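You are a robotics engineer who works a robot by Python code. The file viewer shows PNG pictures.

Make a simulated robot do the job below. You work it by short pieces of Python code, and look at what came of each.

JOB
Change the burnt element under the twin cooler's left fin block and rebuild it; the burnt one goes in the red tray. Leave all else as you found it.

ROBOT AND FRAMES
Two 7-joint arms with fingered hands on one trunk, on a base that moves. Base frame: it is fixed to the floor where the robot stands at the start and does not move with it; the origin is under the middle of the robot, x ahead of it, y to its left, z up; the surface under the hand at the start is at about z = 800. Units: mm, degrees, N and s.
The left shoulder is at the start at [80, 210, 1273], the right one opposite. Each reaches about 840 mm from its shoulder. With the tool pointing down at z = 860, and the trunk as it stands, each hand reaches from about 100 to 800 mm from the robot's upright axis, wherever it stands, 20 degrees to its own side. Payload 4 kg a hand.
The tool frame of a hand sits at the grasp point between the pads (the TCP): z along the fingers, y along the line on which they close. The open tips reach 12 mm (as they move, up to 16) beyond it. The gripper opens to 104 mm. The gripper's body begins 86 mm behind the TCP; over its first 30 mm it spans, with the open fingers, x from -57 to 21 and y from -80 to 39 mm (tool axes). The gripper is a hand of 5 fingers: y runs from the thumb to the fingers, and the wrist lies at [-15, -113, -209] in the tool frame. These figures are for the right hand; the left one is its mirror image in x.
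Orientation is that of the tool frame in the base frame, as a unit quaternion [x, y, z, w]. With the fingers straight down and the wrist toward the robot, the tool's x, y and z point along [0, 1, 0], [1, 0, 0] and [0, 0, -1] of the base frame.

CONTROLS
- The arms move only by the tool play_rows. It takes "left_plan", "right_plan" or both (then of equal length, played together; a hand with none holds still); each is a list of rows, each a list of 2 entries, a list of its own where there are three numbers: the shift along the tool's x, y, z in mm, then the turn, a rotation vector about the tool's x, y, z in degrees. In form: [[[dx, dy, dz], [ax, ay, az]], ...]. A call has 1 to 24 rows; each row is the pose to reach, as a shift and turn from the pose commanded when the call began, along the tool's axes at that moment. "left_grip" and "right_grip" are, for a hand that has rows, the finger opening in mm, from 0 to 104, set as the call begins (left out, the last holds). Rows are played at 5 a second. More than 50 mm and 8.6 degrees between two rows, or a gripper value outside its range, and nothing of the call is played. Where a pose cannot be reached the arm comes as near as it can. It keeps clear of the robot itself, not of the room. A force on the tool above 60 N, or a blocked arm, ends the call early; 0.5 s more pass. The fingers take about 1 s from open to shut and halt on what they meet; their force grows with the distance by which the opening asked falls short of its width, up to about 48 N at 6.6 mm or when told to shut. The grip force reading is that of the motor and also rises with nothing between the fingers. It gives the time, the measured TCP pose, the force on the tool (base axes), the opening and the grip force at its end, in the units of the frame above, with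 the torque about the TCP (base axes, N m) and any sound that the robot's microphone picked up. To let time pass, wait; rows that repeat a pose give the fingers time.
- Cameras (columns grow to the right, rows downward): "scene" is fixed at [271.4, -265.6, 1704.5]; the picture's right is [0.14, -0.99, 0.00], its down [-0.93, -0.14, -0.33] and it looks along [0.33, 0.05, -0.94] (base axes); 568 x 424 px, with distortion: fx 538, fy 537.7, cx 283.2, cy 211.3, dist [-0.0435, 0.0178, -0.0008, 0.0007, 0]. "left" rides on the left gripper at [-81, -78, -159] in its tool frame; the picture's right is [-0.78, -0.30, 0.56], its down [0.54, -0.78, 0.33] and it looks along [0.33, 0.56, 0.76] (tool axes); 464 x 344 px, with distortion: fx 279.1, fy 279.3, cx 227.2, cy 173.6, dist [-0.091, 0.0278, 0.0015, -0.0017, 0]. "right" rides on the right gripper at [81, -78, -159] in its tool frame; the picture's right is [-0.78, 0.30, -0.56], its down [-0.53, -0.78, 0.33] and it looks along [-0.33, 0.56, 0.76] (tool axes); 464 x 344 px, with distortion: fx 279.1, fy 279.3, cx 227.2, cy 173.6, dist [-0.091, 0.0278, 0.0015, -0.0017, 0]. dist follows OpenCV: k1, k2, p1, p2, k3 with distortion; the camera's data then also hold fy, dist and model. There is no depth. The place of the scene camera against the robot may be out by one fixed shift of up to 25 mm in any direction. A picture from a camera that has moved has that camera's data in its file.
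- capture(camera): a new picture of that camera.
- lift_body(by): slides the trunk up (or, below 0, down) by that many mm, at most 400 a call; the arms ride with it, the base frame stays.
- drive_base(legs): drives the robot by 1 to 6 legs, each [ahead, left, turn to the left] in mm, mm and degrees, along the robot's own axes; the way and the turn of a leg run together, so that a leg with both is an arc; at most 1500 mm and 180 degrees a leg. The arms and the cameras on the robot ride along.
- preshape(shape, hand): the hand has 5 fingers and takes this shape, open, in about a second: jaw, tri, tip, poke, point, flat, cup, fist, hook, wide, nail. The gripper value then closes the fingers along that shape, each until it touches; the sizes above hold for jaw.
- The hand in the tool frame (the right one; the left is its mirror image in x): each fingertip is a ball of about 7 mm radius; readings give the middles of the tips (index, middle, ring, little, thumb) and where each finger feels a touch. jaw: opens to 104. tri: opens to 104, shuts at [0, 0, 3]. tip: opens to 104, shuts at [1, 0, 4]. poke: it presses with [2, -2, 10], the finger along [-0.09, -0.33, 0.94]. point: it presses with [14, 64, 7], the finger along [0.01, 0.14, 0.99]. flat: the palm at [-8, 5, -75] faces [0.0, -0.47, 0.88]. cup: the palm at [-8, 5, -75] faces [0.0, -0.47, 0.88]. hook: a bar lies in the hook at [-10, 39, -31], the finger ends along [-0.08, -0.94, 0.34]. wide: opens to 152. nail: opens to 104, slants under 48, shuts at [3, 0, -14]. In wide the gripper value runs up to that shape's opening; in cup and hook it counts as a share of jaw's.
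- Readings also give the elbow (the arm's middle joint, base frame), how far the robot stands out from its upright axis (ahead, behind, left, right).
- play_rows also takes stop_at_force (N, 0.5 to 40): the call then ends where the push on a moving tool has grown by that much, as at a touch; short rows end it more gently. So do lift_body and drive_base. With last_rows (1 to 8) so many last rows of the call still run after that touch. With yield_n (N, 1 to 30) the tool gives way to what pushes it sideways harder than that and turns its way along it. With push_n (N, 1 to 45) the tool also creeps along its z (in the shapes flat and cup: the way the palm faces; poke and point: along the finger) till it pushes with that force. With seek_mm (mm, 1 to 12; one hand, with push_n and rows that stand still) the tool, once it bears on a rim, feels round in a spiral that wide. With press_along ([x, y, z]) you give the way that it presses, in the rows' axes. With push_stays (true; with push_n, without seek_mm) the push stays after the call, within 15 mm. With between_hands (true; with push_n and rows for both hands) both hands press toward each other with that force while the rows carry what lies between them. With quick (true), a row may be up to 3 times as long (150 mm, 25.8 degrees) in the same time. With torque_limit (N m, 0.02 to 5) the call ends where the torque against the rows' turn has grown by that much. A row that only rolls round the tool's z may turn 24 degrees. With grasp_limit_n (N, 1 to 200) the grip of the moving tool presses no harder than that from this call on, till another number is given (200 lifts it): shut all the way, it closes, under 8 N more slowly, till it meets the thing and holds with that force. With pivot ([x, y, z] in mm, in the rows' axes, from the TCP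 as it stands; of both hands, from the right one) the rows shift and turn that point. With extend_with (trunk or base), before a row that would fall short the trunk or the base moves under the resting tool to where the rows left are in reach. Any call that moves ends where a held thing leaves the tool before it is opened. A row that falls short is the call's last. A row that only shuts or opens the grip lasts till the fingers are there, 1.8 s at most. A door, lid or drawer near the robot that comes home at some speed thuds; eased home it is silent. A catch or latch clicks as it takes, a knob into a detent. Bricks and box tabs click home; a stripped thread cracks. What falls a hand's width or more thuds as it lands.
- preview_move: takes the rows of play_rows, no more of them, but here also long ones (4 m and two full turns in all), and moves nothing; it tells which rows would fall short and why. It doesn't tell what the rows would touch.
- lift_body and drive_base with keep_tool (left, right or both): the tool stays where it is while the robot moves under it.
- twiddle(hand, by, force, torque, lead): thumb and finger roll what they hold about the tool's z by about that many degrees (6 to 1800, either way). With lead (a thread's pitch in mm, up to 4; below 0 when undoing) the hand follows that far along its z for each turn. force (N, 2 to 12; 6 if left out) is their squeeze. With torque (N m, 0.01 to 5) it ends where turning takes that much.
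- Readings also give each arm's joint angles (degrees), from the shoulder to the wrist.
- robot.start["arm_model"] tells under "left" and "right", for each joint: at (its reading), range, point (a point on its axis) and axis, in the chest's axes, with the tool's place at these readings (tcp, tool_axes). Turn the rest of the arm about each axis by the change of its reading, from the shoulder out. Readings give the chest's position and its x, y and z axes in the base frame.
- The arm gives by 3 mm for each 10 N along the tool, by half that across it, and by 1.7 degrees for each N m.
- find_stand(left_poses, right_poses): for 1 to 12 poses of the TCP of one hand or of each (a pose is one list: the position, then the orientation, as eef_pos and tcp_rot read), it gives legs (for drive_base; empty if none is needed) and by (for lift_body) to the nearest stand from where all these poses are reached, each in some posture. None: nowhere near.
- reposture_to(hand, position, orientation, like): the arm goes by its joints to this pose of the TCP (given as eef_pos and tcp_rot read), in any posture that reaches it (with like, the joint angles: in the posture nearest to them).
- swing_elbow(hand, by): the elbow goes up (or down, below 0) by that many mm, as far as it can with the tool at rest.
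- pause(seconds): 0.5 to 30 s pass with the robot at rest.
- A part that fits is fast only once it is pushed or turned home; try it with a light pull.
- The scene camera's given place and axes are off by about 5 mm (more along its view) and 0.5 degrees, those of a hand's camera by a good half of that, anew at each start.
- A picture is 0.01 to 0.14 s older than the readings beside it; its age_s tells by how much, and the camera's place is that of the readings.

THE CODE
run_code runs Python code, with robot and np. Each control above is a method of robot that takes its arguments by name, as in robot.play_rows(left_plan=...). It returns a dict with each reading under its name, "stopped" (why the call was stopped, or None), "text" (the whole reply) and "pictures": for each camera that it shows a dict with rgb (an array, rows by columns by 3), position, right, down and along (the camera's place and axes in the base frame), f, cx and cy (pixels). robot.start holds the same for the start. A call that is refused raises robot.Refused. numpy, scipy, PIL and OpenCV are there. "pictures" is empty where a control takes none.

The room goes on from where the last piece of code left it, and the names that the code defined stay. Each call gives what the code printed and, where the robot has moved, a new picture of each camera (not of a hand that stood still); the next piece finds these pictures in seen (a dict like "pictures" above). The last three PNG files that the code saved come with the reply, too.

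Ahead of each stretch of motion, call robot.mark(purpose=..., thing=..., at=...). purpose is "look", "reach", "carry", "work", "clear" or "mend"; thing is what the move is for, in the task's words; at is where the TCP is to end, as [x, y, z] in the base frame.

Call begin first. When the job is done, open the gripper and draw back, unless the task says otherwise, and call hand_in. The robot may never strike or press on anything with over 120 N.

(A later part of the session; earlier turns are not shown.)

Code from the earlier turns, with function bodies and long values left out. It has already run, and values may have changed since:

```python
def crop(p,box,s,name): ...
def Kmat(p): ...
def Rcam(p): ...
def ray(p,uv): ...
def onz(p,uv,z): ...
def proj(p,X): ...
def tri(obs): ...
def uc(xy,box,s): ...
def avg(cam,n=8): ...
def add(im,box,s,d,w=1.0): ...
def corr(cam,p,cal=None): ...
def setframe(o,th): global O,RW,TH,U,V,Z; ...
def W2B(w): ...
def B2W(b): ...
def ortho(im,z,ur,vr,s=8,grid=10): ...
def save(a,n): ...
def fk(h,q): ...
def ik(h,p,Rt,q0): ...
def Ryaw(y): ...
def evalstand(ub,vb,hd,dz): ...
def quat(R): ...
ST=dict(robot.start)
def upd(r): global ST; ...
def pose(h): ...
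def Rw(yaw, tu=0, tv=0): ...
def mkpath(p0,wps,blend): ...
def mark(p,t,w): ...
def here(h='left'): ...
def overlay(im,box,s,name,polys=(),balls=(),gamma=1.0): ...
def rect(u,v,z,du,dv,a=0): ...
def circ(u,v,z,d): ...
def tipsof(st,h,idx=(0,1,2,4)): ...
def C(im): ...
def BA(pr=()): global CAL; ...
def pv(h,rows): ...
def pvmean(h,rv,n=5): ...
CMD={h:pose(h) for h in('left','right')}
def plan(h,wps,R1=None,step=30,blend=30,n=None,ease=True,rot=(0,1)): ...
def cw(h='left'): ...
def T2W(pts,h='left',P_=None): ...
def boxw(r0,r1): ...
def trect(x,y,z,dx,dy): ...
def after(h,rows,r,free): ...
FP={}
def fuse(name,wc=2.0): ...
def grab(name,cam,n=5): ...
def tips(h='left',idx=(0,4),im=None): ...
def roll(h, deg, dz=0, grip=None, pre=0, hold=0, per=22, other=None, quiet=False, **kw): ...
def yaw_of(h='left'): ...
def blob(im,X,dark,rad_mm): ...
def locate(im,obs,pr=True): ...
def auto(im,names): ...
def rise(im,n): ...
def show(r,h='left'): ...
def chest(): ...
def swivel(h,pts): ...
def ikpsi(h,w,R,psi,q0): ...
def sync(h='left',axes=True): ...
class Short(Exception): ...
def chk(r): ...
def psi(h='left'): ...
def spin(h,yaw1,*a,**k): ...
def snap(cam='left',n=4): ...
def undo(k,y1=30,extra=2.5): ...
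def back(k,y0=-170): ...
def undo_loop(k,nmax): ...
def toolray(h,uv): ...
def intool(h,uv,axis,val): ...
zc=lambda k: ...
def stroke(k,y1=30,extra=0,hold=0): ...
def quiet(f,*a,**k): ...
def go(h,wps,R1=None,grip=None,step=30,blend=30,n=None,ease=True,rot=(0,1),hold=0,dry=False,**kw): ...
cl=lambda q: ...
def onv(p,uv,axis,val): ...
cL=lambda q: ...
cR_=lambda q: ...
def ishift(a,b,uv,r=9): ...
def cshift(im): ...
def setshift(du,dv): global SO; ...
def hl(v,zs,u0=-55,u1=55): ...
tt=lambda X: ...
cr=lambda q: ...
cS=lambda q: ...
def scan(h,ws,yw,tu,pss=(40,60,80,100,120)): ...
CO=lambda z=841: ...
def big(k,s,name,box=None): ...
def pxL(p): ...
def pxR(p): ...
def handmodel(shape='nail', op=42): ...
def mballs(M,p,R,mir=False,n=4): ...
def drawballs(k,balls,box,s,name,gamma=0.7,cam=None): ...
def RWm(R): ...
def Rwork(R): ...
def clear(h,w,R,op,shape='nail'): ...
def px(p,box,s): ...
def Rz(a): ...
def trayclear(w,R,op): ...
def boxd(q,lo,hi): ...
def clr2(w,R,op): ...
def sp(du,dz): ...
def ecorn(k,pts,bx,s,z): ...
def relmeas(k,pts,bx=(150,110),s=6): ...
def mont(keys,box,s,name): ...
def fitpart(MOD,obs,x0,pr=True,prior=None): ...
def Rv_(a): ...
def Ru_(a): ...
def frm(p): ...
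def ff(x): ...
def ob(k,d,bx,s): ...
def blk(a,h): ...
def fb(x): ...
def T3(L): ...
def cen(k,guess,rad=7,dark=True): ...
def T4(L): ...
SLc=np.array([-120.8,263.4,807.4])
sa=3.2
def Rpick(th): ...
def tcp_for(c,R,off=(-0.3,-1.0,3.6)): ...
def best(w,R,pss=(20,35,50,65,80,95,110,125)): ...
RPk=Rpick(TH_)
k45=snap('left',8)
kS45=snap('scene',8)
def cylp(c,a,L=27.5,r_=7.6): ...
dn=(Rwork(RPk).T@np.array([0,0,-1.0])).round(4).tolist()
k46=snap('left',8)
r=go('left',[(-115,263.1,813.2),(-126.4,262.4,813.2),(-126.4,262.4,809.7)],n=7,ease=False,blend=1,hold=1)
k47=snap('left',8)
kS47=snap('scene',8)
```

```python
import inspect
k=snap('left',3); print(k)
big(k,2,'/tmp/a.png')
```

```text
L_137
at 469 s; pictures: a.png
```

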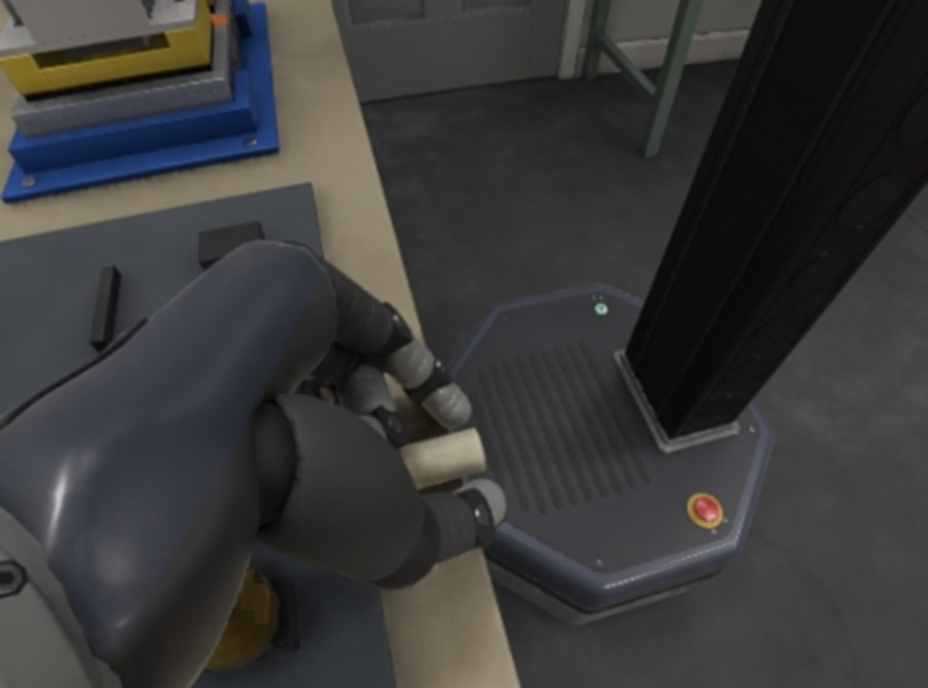

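```python
ax=np.array([np.cos(np.radians(sa)),np.sin(np.radians(sa)),0])
overlay(k,(170,170,280,290),8,'/tmp/a.png',polys=cylp(SLc,ax),balls=tips('left',(0,1,4),k))
print(SLc,sa)
print([ (np.round(B2W(c),1)) for c,_ in tips('left',(0,1,2,3,4),k)])
print(ST['left_fingertips'],ST['left_finger_gap'])
ks=snap('scene',3); print(ks)
print(proj(C(ks),W2B(SLc)))
```

```text
[-120.8  263.4  807.4] 3.2
[array([-128.5,  244.9,  806.3]), array([-93.4, 268.5, 842.6]), array([-75.2, 272.9, 840.7]), array([-62.3, 274.5, 839.8]), array([-130.4,  281.1,  807.3])]
[[-0.3, 17.7, 4.0], [8.6, -3.8, -46.6], [24.8, -7.1, -55.7], [35.9, -8.0, -62.4], [-0.7, -18.6, 3.0]] 21.4
S_138
[[ 78.28622874 239.97773872]]
at 469 s; pictures: a.png
```

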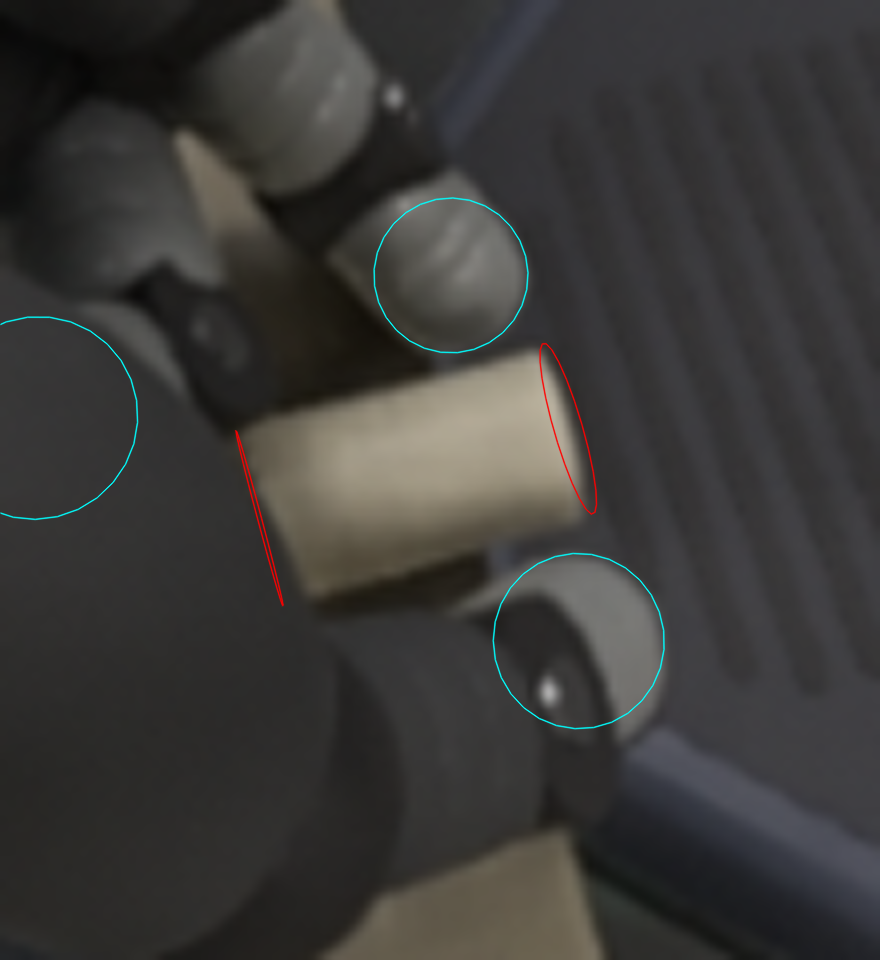

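```python
w=np.array([-126.15,262.6,810.0])
mark('mend','fallen sleeve',w)
r=go('left',[w],n=1,grip=4,hold=7,grasp_limit_n=1.5)
k=snap('left',3); print(k)
overlay(k,(170,170,280,290),8,'/tmp/a.png',polys=cylp(SLc,ax),balls=tips('left',(0,4),k))
print([ (np.round(B2W(c),1)) for c,_ in tips('left',(0,4),k)]);print(ST['left_fingertips'])
```

```text
left W [-126.3  262.4  811.2] yaw -86.7 tilt [-32.9  -2. ] F [ 0.8 -0.6 -0.3] Fm [0.1 0.1 0.1] T [ 0.   -0.01 -0.03] gap 10.2 gf 1.9 t 471.6
   | left_touch: [[-0.4, 6.5, 3.5], -, -, -, [-0.3, -7.8, 3.2]]
   meas-cmd [-0.15 -0.22  1.2 ] [-0.08  0.14  0.03] cmd [-126.2  262.6  810. ]
L_139
[array([-128.3,  251.7,  808.3]), array([-129. ,  277.5,  808.7])]
[[-0.8, 11.1, 3.5], [9.0, -2.3, -49.7], [23.7, -5.7, -56.5], [36.5, -8.5, -62.6], [-0.4, -14.7, 2.7]]
at 472 s; pictures: scene, left, a.png
```

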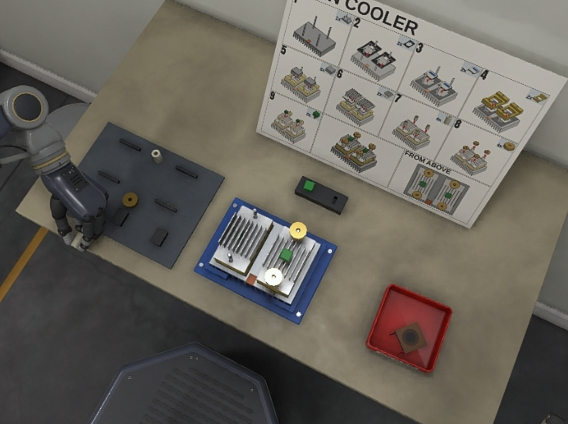

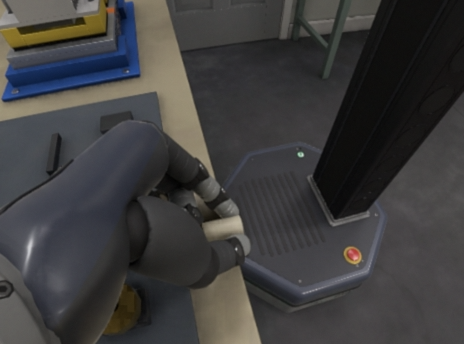

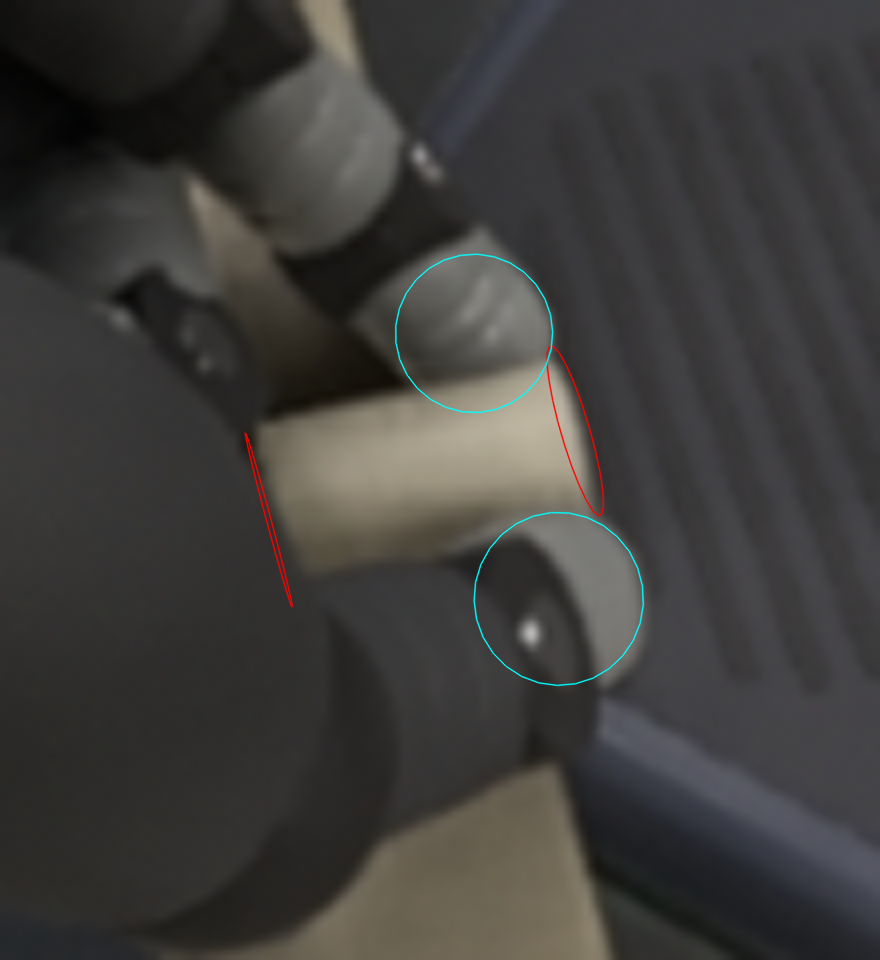

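```python
kA=k
w=np.array([-72,245,838.])
mark('mend','fallen sleeve',w)
r=go('left',[(-126,262.6,824),w],n=8,blend=12)
k=snap('left',3); print(k)
print(ST['left_fingertips'])
mont([kA,k],(170,170,280,290),6,'/tmp/a.png')
```

```text
left W [-72.5 245.9 839. ] yaw -86.7 tilt [-32.9  -2. ] F [ 0.  -0.7  0.4]  T [ 0.03  0.   -0.02] gap 11.7 gf 1.3 t 473.5
   | left_touch: [[-0.9, 5.3, 3.1], -, -, -, [-0.1, -8.6, 2.7]]
   meas-cmd [-0.51  0.92  1.  ] [-0.08  0.14  0.03] cmd [-72. 245. 838.]
L_140
[[-0.8, 11.1, 3.5], [9.0, -2.3, -49.7], [23.7, -5.7, -56.5], [36.4, -8.1, -63.9], [0.5, -15.6, 2.7]]
at 474 s; pictures: scene, left, a.png
```

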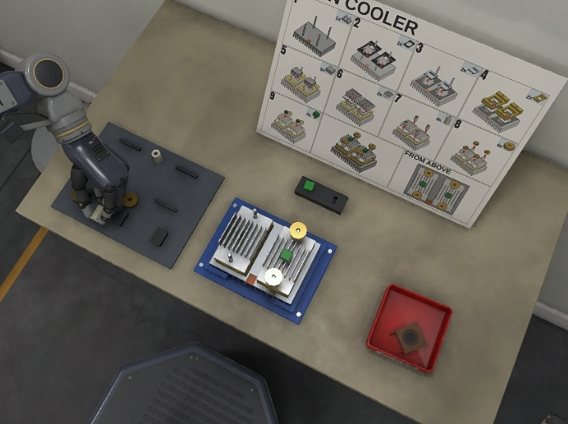

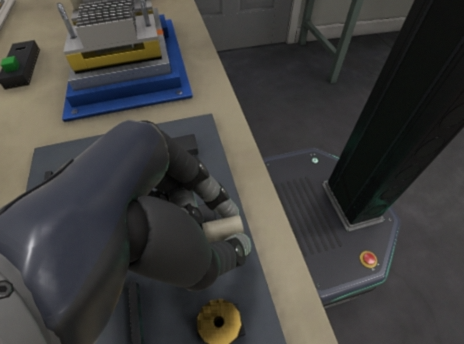

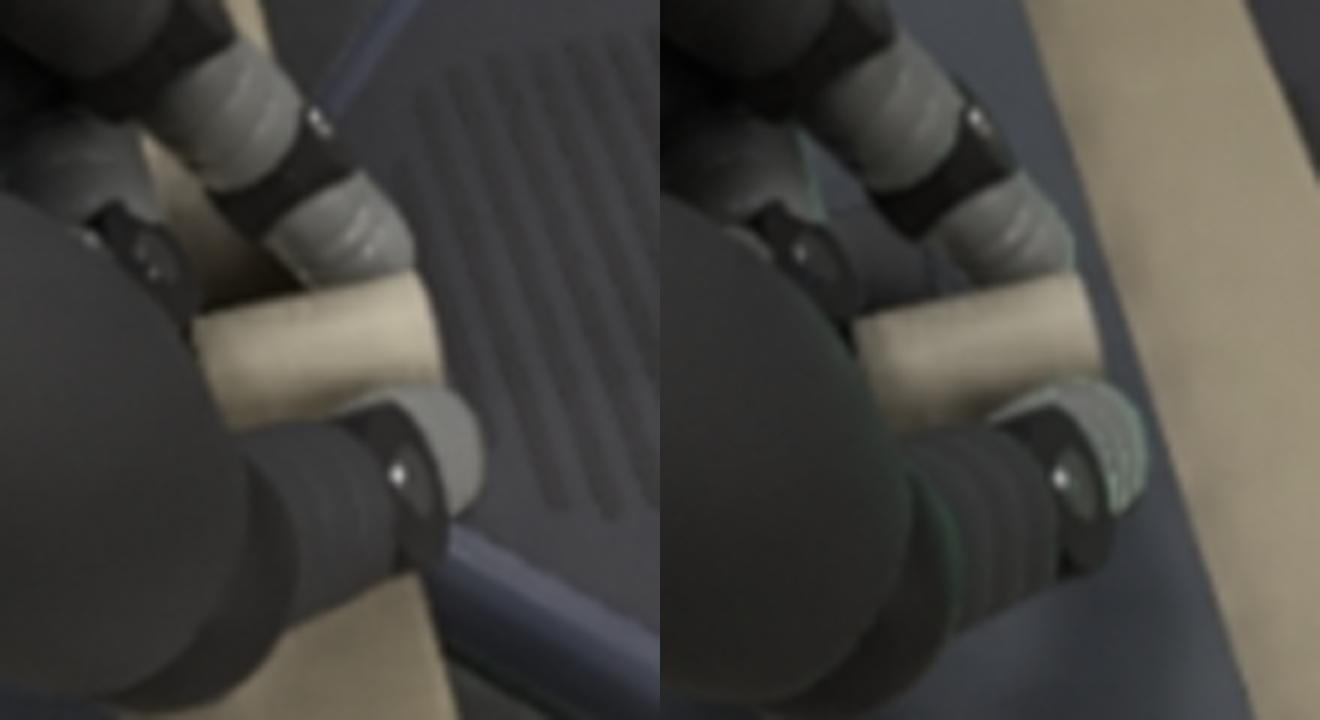

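```python
kB=k
print(B2W(C(ks)['position']))
for yw in(-110,-120,-130,-140):
    R=Rz(yw)@Rw(0,55); w=tcp_for((-40.95,-0.15,912),R)
    print(yw,w.round(1),best(w,R))
    go('left',[(-72,200,895),(-52,60,935),w],R1=R,n=20,dry=True)
psi('left');print(ST['left_joint_angles'] if 'left_joint_angles' in ST else [kk for kk in ST])
```

```text
[-191.21713178 -165.24757173 1697.22783521]
-110 [-43.9  -0.1 914.3] [(21, 80, 4, [58, 66, -123, 126, 14, -23, -25]), (21, 65, 4, [66, 55, -120, 126, 32, -29, -53])]
every row is in reach
left fingertips at the last pose, as now bent (base frame): [[475.0, -159.0, 911.0], [454.0, -124.0, 950.0], [458.0, -123.0, 967.0], [460.0, -122.0, 980.0], [490.0, -138.0, 913.0]]
-120 [-43.9   0.4 914.3] [(25, 80, 4, [61, 66, -118, 122, 64, -19, -77]), (25, 65, 4, [68, 55, -114, 122, 68, -31, -90])]
every row is in reach
left fingertips at the last pose, as now bent (base frame): [[473.0, -157.0, 911.0], [459.0, -119.0, 950.0], [463.0, -119.0, 967.0], [465.0, -119.0, 980.0], [492.0, -139.0, 913.0]]
-130 [-43.7   0.9 914.3] [(31, 80, 4, [61, 66, -113, 116, 101, -27, -116]), (31, 65, 4, [66, 55, -108, 116, 91, -39, -114])]
every row is in reach
left fingertips at the last pose, as now bent (base frame): [[472.0, -156.0, 911.0], [464.0, -116.0, 950.0], [468.0, -117.0, 967.0], [470.0, -116.0, 980.0], [494.0, -141.0, 913.0]]
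-140 [-43.5   1.3 914.3] [(37, 80, 4, [58, 67, -109, 110, 117, -38, -134]), (37, 65, 4, [62, 55, -102, 110, 104, -50, -128])]
every row is in reach
left fingertips at the last pose, as now bent (base frame): [[471.0, -154.0, 911.0], [470.0, -113.0, 950.0], [474.0, -114.0, 967.0], [476.0, -115.0, 980.0], [495.0, -143.0, 913.0]]
   psi 87 [61.3, 68.8, -103.3, 73.2, 119.0, -90.6, -65.5] elbow [-216.  470. 1088.] chest z 1192.9
['stopped', 'text', 'time_s', 'left_eef_pos', 'left_tcp_rot', 'left_wrist_force', 'left_ft_torque', 'left_finger_gap', 'left_grasp_force', 'left_shape', 'left_fingertips', 'left_joint angles', 'left_elbow', 'right_eef_pos', 'right_tcp_rot', 'right_wrist_force', 'right_ft_torque', 'right_finger_gap', 'right_grasp_force', 'right_shape', 'right_fingertips', 'right_joint angles', 'right_elbow', 'trunk travel left (down, up)', 'robot x, y, heading', 'stands out', 'chest position', 'chest axes', 'pictures', 'arm_model', "left joints allow a turn about the tool's z of", 'left_mean force', 'left_touch', 'right_mean force', 'heard', 'stopped in row 8 (left hand)', 'fingers rolled', 'strokes', "right joints allow a turn about the tool's z of", 'left hand out of reach, approached as far as the arm can', 'stopped in row 4 (left hand)', 'stopped in row 5 (left hand)', 'stopped in row 7 (left hand)', 'stopped in row 6 (left hand)', 'stopped in row 12 (left hand)', 'stopped in row 11 (left hand)', 'right_touch', 'stopped in row 10 (right hand)', 'stopped in row 14 (left hand)', 'stopped in row 16 (left hand)', 'stopped in row 9 (left hand)', 'stopped in row 2 (left hand)']
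at 474 s; pictures: scene
```

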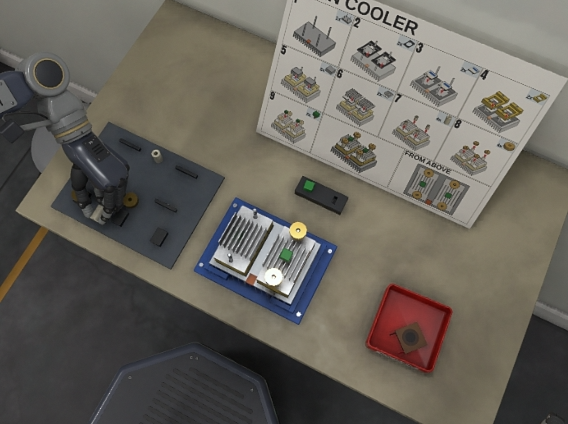

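```python
RI=Rz(-130)@Rw(0,55)
w=tcp_for((-40.95,-0.15,913),RI,off=(-0.4,-1.5,3.1))
mark('carry','front sleeve',w)
r=go('left',[(-72,215,895),(-52,50,932),w],R1=RI,n=20,rot=(0.05,0.92),hold=1)
k=snap('left',3); ks=snap('scene',3); print(k,ks);psi('left')
print(ST['left_fingertips'])
mont([kB,k],(170,170,300,300),5,'/tmp/a.png')
big(ks,8,'/tmp/b.png',(180,200,290,300))
```

```text
left W [-42.7  -0.5 915.1] yaw -130.1 tilt [ 35.9 -30.2] F [-0.5  0.6 -0.4]  T [-0.01 -0.01 -0.05] gap 11.8 gf 1.1 t 478.0
   | left_touch: [[-1.3, 5.8, 4.4], -, -, -, [0.3, -7.9, 3.4]]
   meas-cmd [ 1.03 -0.66 -0.01] [ 0.05  0.03 -0.08] cmd [-43.7   0.2 915.1]
L_141 S_142
   psi 55 [69.6, 46.5, -105.3, 116.9, 85.8, -47.4, -113.9] elbow [-276.  427.  992.] chest z 1193.9
[[-0.8, 11.1, 3.5], [9.0, -2.3, -49.7], [23.7, -5.7, -56.5], [36.4, -8.1, -63.9], [0.5, -15.6, 2.7]]
at 478 s; pictures: scene, left, a.png, b.png
```

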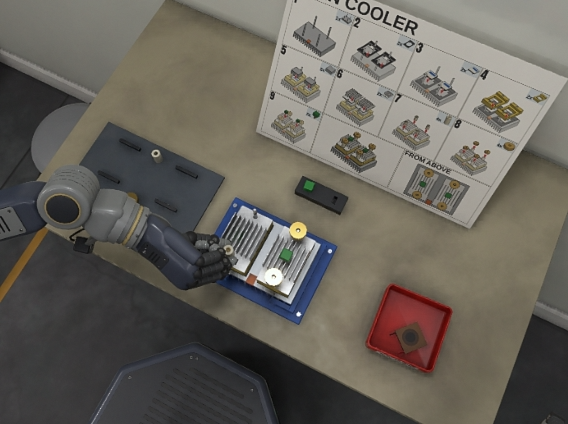

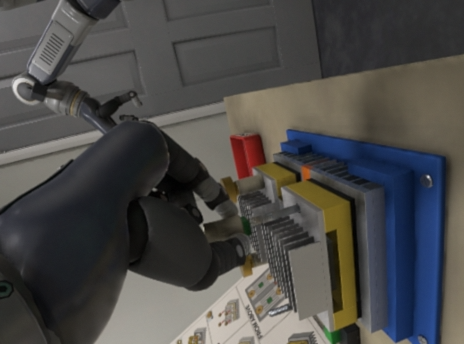

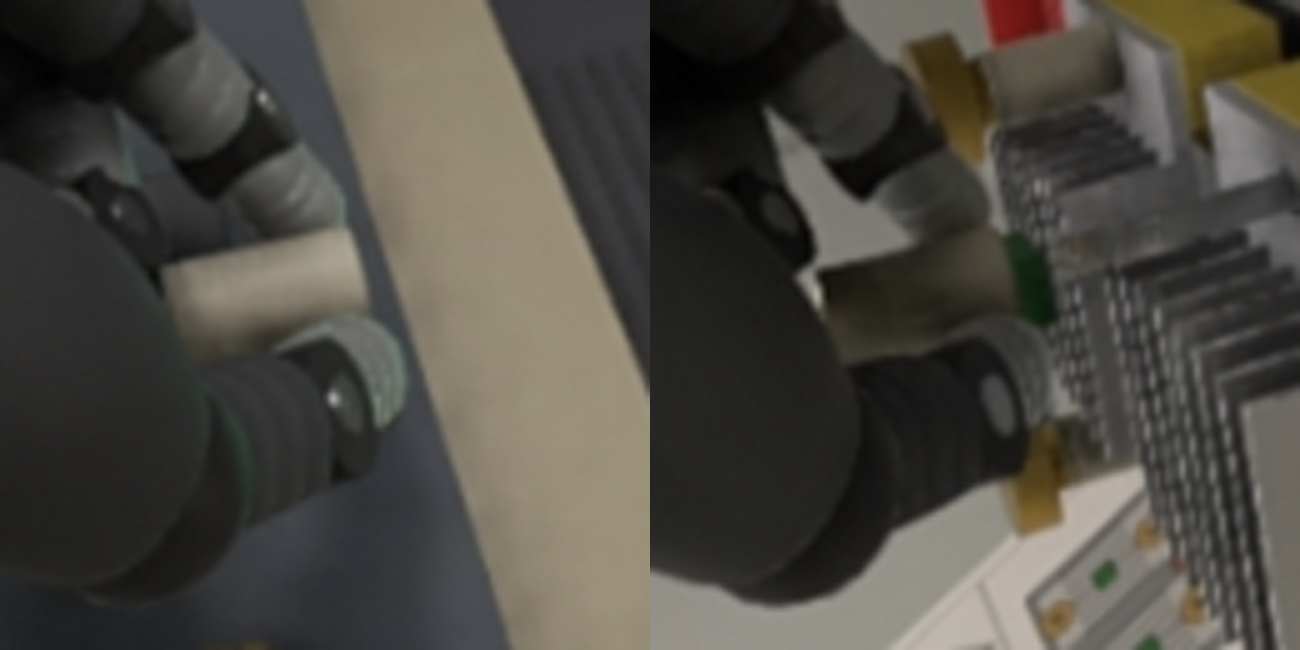

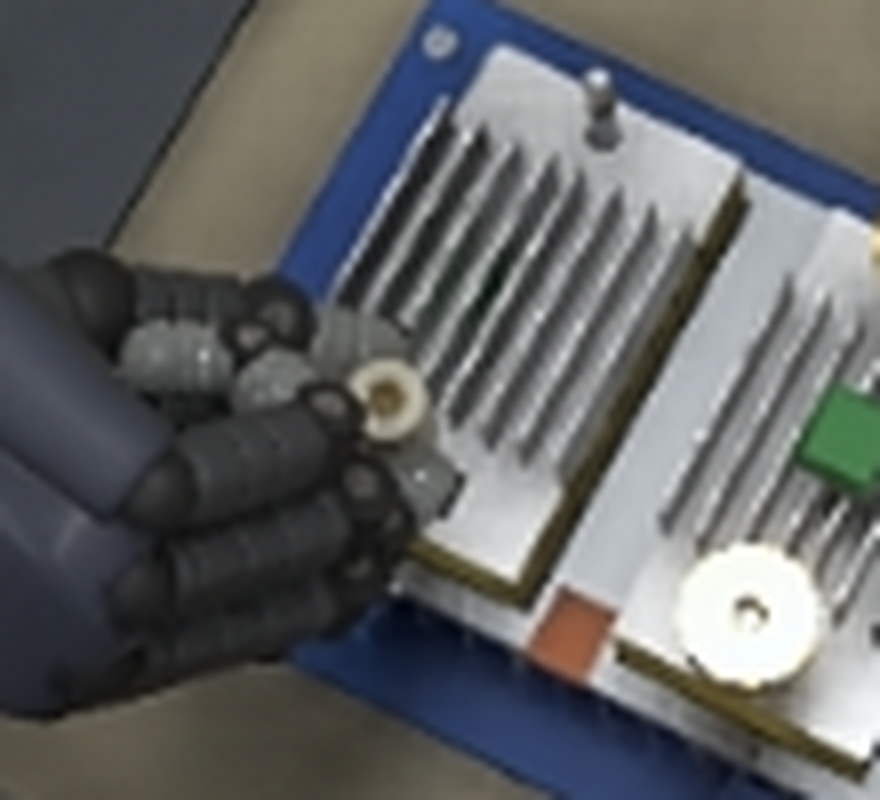

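```python
k=snap('left',8); ks=snap('scene',8); print(k,ks)
c=cen(ks,(227.8,249.4),2.0);print(c)
def onz(key,uv,z):
    o,d=ray(C(key),uv); zz=W2B(np.array([0,0,z]))[2]; return B2W(o+d*(zz-o[2])/d[2])
print(onz(ks,c,935.5), onz(ks,(229,254.3),901))
print('back stud',onz(ks,px((598,80),(180,200),8),901))
print('right front nut',onz(ks,px((750,614),(180,200),8),903.4))
overlay(k,(190,190,310,270),10,'/tmp/a.png',gamma=0.7,polys=cylp((-40.95,-0.15,882),(0,0,1),38,2.5)+cylp((-40.95,-0.15,921.7),(0,0,1))+[[(-40.95,-0.15,860),(-40.95,-0.15,940)]])
overlay(k,(190,190,310,270),10,'/tmp/b.png',gamma=0.7)
```

```text
L_143 S_144
[227.83921933 248.54925651]
[-40.59298371  -1.55048028 935.5       ] [-40.90767252  -0.12697093 901.        ]
back stud [ 40.73672564  -0.14053507 901.        ]
right front nut [-40.68092564 -76.16567545 903.4       ]
at 478 s; pictures: a.png, b.png
```

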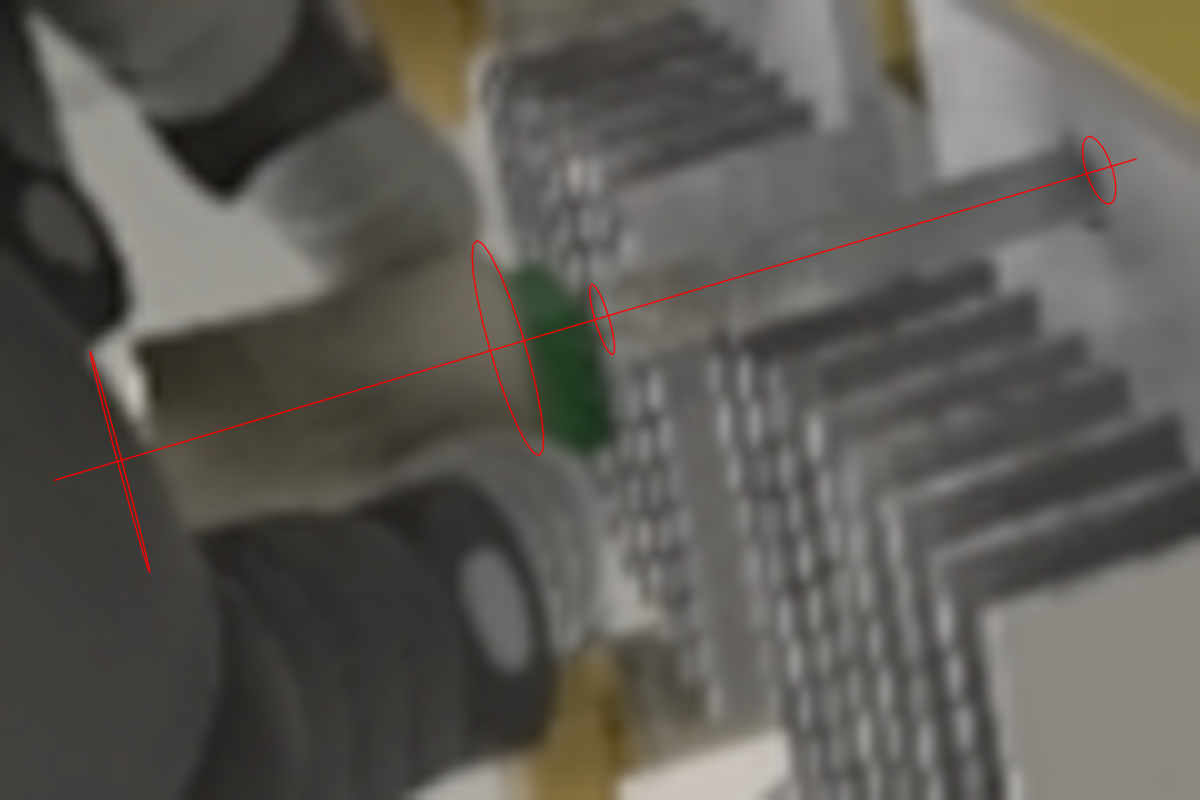

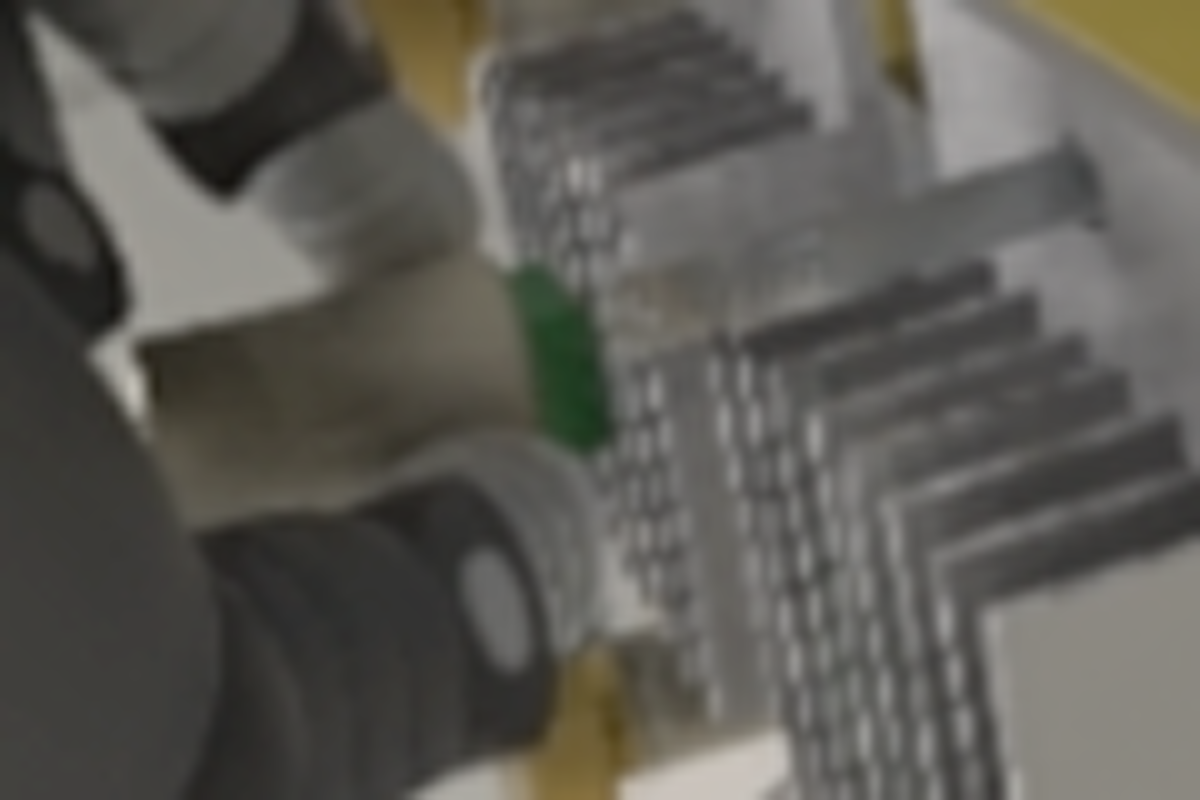

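```python
def onz(c,uv,z):
    o,d=ray(c,uv); return o+d*(z-o[2])/d[2]
print(W2B(np.array([0,0,900.]))[2])
for zt,c0 in((933.5,(-40.95,-0.15)),):
    cir=lambda c,r_,z:[(c[0]+r_*np.cos(t),c[1]+r_*np.sin(t),z) for t in np.linspace(0,6.283,40)]
    overlay(ks,(216,238,240,262),36,'/tmp/a.png',polys=[cir(c0,7.5,zt),cir(c0,3.1,zt)])
a=C(ks)['rgb'].astype(int)
print(a[243:257,221:235,0])
```

```text
900.0
[[ 88  98  94  88 117  97  93  92  92  87  68  75 120 142]
 [ 86  94  89  81 105  93  94  96  94  84  67 102 128 159]
 [ 80  77  71  82 106 142 163 166 166 133  90 122 164 129]
 [ 79  71  72 122 165 171 170 166 173 173 161 149 150  68]
 [ 65  64 102 166 180 159 137 124 144 173 181 166  85  59]
 [ 41  43  90 169 171 113  82  78 100 157 185 176  88  60]
 [ 83  61  44 105 173 102  93  91  91 126 182 182 120  64]
 [ 92  93  48  40  93  97  99 110  96 135 184 180 123  86]
 [ 77  83  49  36  59 118  95 105 116 166 187 166 113 127]
 [ 47  51  42  38  70 162 138 140 159 182 178 134 106 125]
 [ 42  42  41  39  93 174 158 159 167 168 127 100 103 117]
 [ 32  32  30  27  52 111 139 140 131 100  78  89 100 117]
 [ 32  31  31  42  59  48  51  51  55  69  72  83  91 125]
 [ 30  31  31  33  51  43  48  51  52  69  77  83  79 101]]
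at 478 s; pictures: a.png
```

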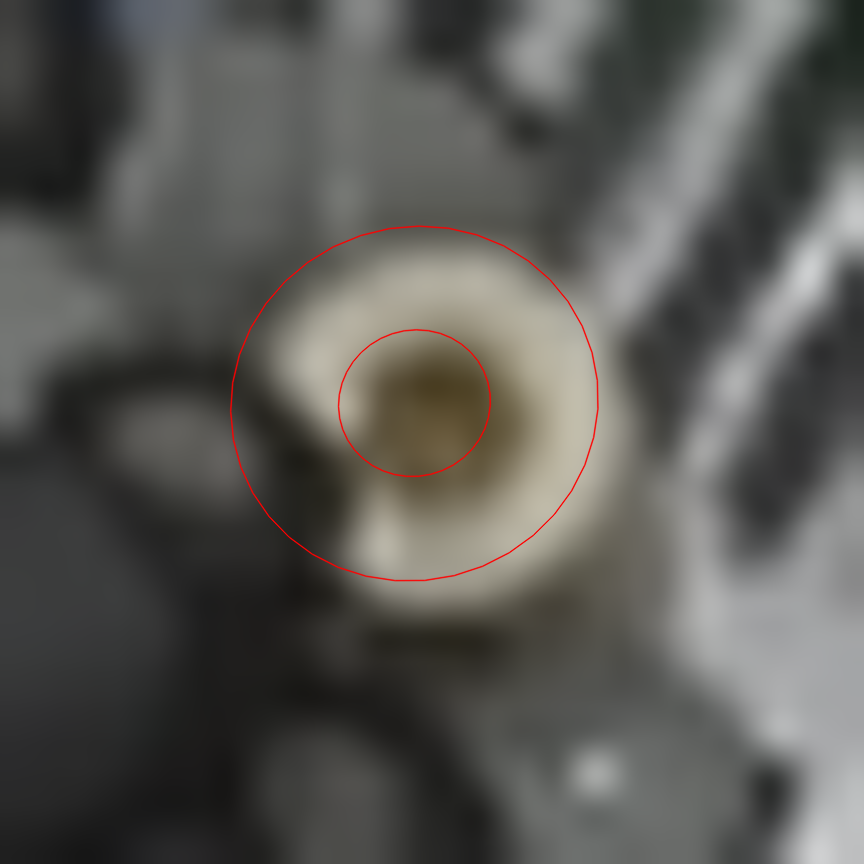

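```python
for z in(931,933.5,936): print(B2W(onz(C(ks),(227.8,249.4),z)).round(2))
cp=B2W(C(k)['position']);d=np.array([-40.95,-0.15])-cp[:2];d/=np.linalg.norm(d);lat=np.array([-d[1],d[0]]);print(cp,d,lat)
print(T3([(ks,(443,428),(216,238),36),(k,(165,447),(190,190),10)]))
print(T3([(ks,px((229,254.3),(0,0),1) ,(0,0),1),(k,(622,315),(190,190),10)]))
# pinch centre from the hand pose
p,R=FP[k]; print(B2W(p+R@np.array([-0.4,-1.3,3.4])))
print(B2W(CMD['left'][0]+CMD['left'][1]@np.array([-0.4,-1.3,3.4])))
```

```text
[-40.86  -1.16 931.  ]
[-41.36  -1.7  933.5 ]
[-41.85  -2.23 936.  ]
[-127.18730597  171.70707194  939.06267271] [ 0.4484978  -0.89378394] [0.89378394 0.4484978 ]
(array([-40.8,  -1.3, 932.2]), [[0.0, -0.2], [-0.0, -0.4]])
(array([-40.9,   1.8, 900.1]), [[-0.0, 0.6], [0.0, 1.3]])
[-40.19408676  -0.93730756 912.64684355]
[-40.89030546  -0.46117112 912.82792707]
at 478 s; pictures: none, as the robot has not moved
```

```python
kC=k
w0=cw();w1=w0+np.array([-0.2,0.9,-4]);w2=w1+np.array([0,0,-6.3])
mark('carry','front sleeve',w2)
r=go('left',[w1,w2],n=7,blend=1,ease=False,stop_at_force=2.0)
k=snap('left',4); ks=snap('scene',4)
mont([kC,k],(190,190,310,270),6,'/tmp/a.png')
print(B2W(onz(C(ks),cen(ks,(228,251),2.0),922)))
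overlay(ks,(216,238,240,262),30,'/tmp/b.png',polys=[cir(c0,7.5,922),cir(c0,3.1,922)])
```

```text
left W [-42.4   2.7 904.9] yaw -130.1 tilt [ 35.9 -30.2] F [-0.6 -0.6  0. ]  T [-0.02 -0.02 -0.01] gap 11.8 gf 1.8 t 479.7
   | left_touch: [[-0.8, 5.8, 4.6], -, -, -, [0.2, -7.0, 2.8]]
   meas-cmd [1.44 1.58 0.09] [ 0.05  0.03 -0.08] cmd [-43.9   1.1 904.8]
[-40.42417866   1.69821262 922.        ]
at 480 s; pictures: scene, left, a.png, b.png
```

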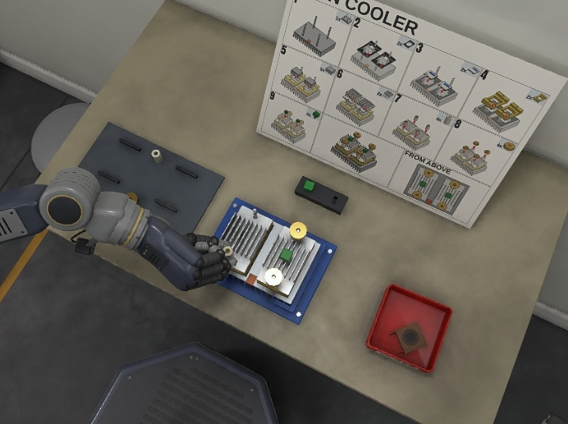

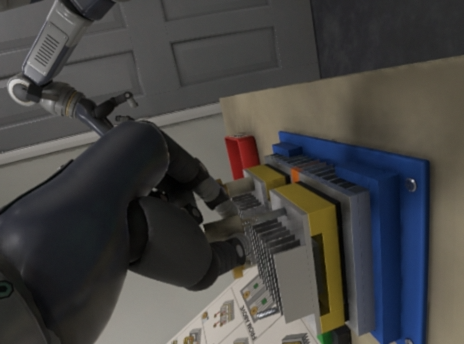

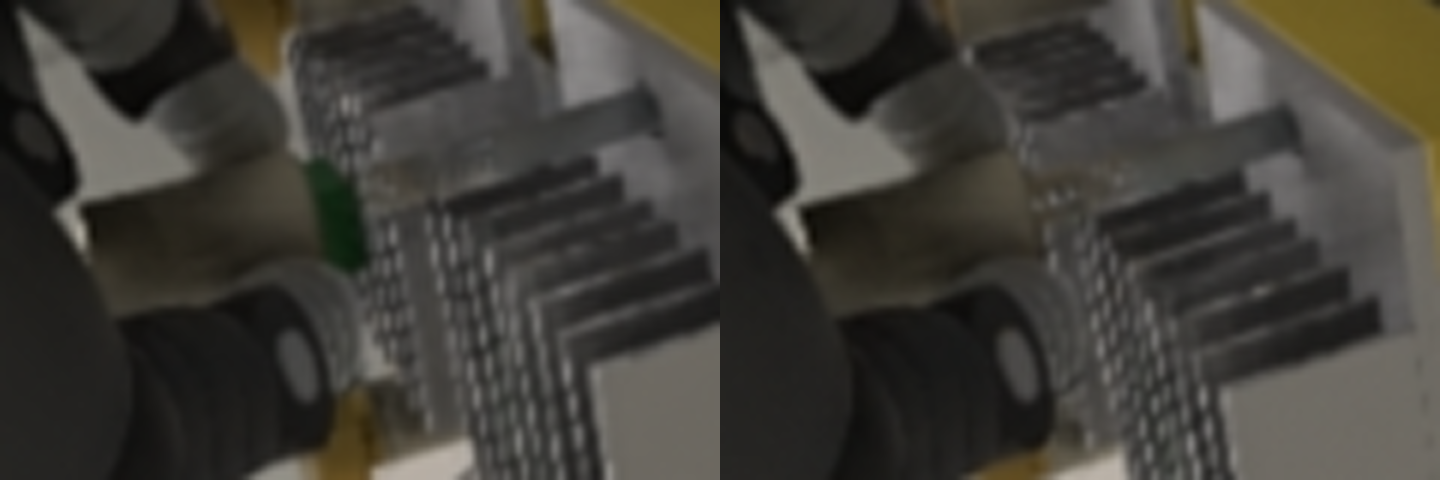

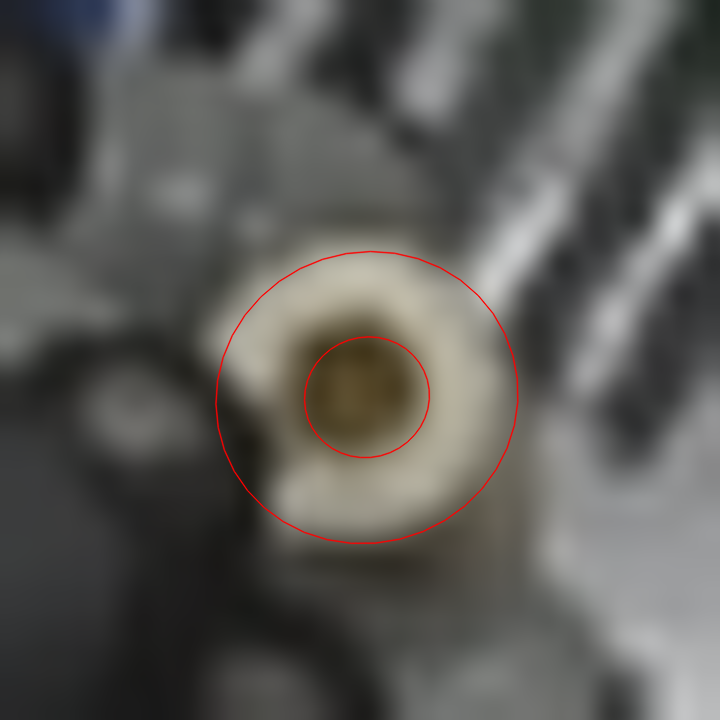

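```python
kD=k
w1=cw()+np.array([0,-0.6,-5.0])
r=go('left',[w1],n=4,ease=False,stop_at_force=2.5)
k=snap('left',4); ks=snap('scene',4)
mont([kD,k],(190,190,310,270),6,'/tmp/a.png')
overlay(ks,(216,238,240,262),30,'/tmp/b.png',polys=[cir(c0,7.5,917),cir(c0,3.1,917)])
```

```text
left W [-43.6   1.1 899.6] yaw -130.1 tilt [ 35.9 -30.2] F [0.7 0.4 0.3]  T [ 0.01 -0.02  0.05] gap 11.8 gf 1.8 t 481.1
   | left_touch: [[-1.3, 5.8, 3.3], -, -, -, [0.3, -8.5, 3.1]]
   meas-cmd [ 0.28  0.62 -0.21] [ 0.05  0.03 -0.08] cmd [-43.9   0.5 899.8]
at 481 s; pictures: scene, left, a.png, b.png
```

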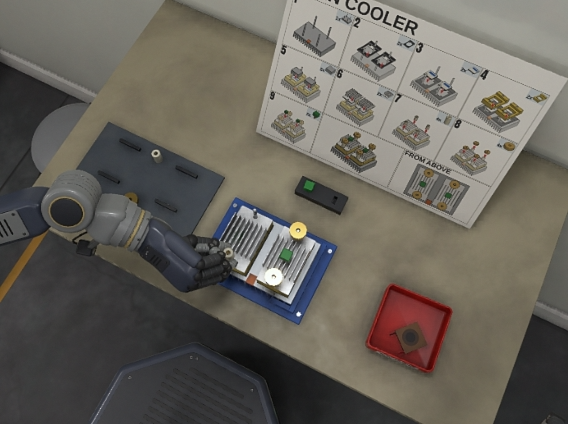

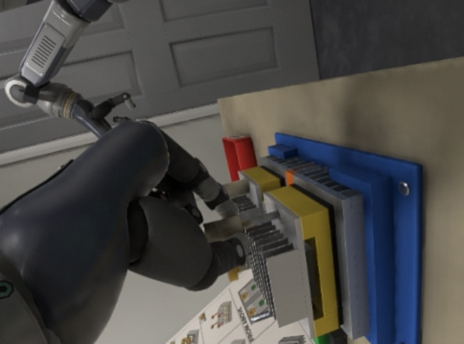

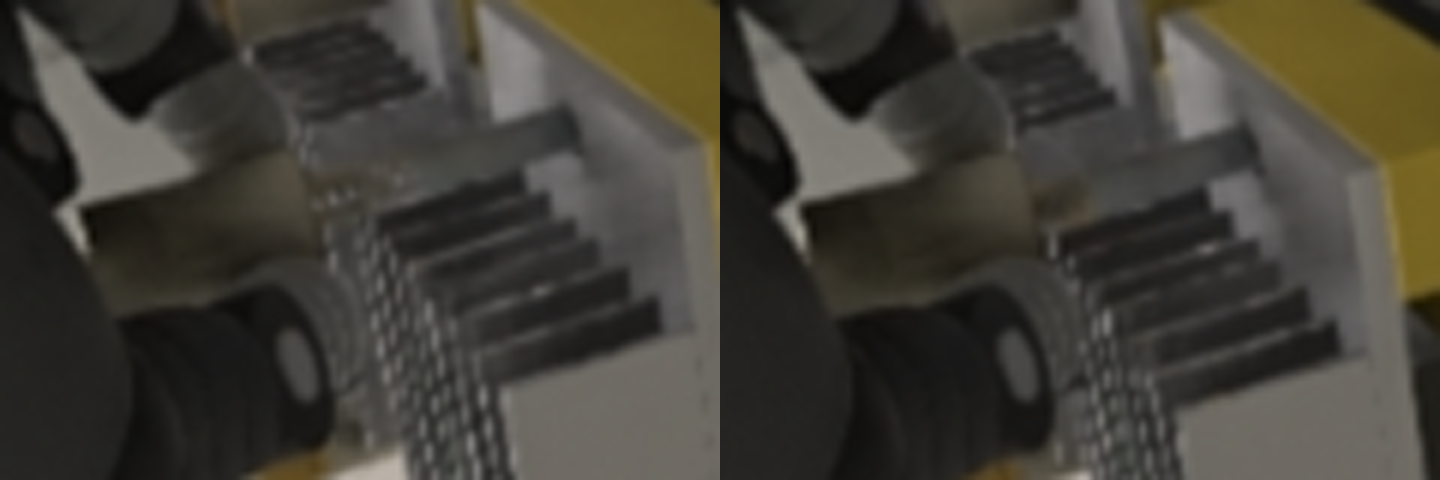

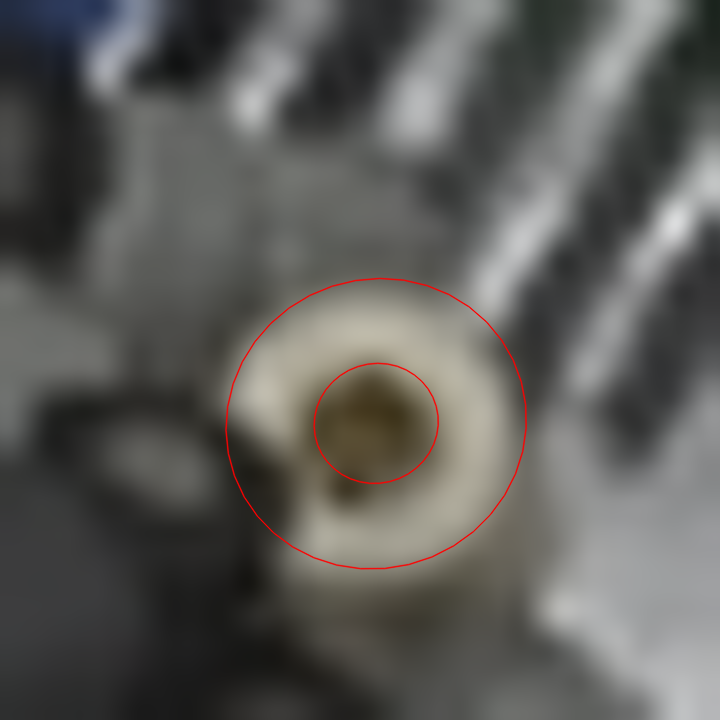

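```python
mark('clear','front sleeve',cw())
r=go('left',[cw()+np.array([0,0,0.3])],n=1,grip=24,hold=3)
k=snap('left',4); ks=snap('scene',4)
big(k,8,'/tmp/a.png',(170,170,320,290))
big(ks,10,'/tmp/b.png',(195,220,275,290))
```

```text
left W [-43.6   1.1 899.6] yaw -130.1 tilt [ 35.9 -30.2] F [-0.6  1.1  1. ] Fm [-0.  -0.1 -0.1] T [-0.01  0.02 -0.02] gap 20.8 gf 0.0 t 482.9
   meas-cmd [ 0.28  0.62 -0.51] [ 0.05  0.03 -0.08] cmd [-43.9   0.5 900.1]
at 483 s; pictures: scene, left, a.png, b.png
```

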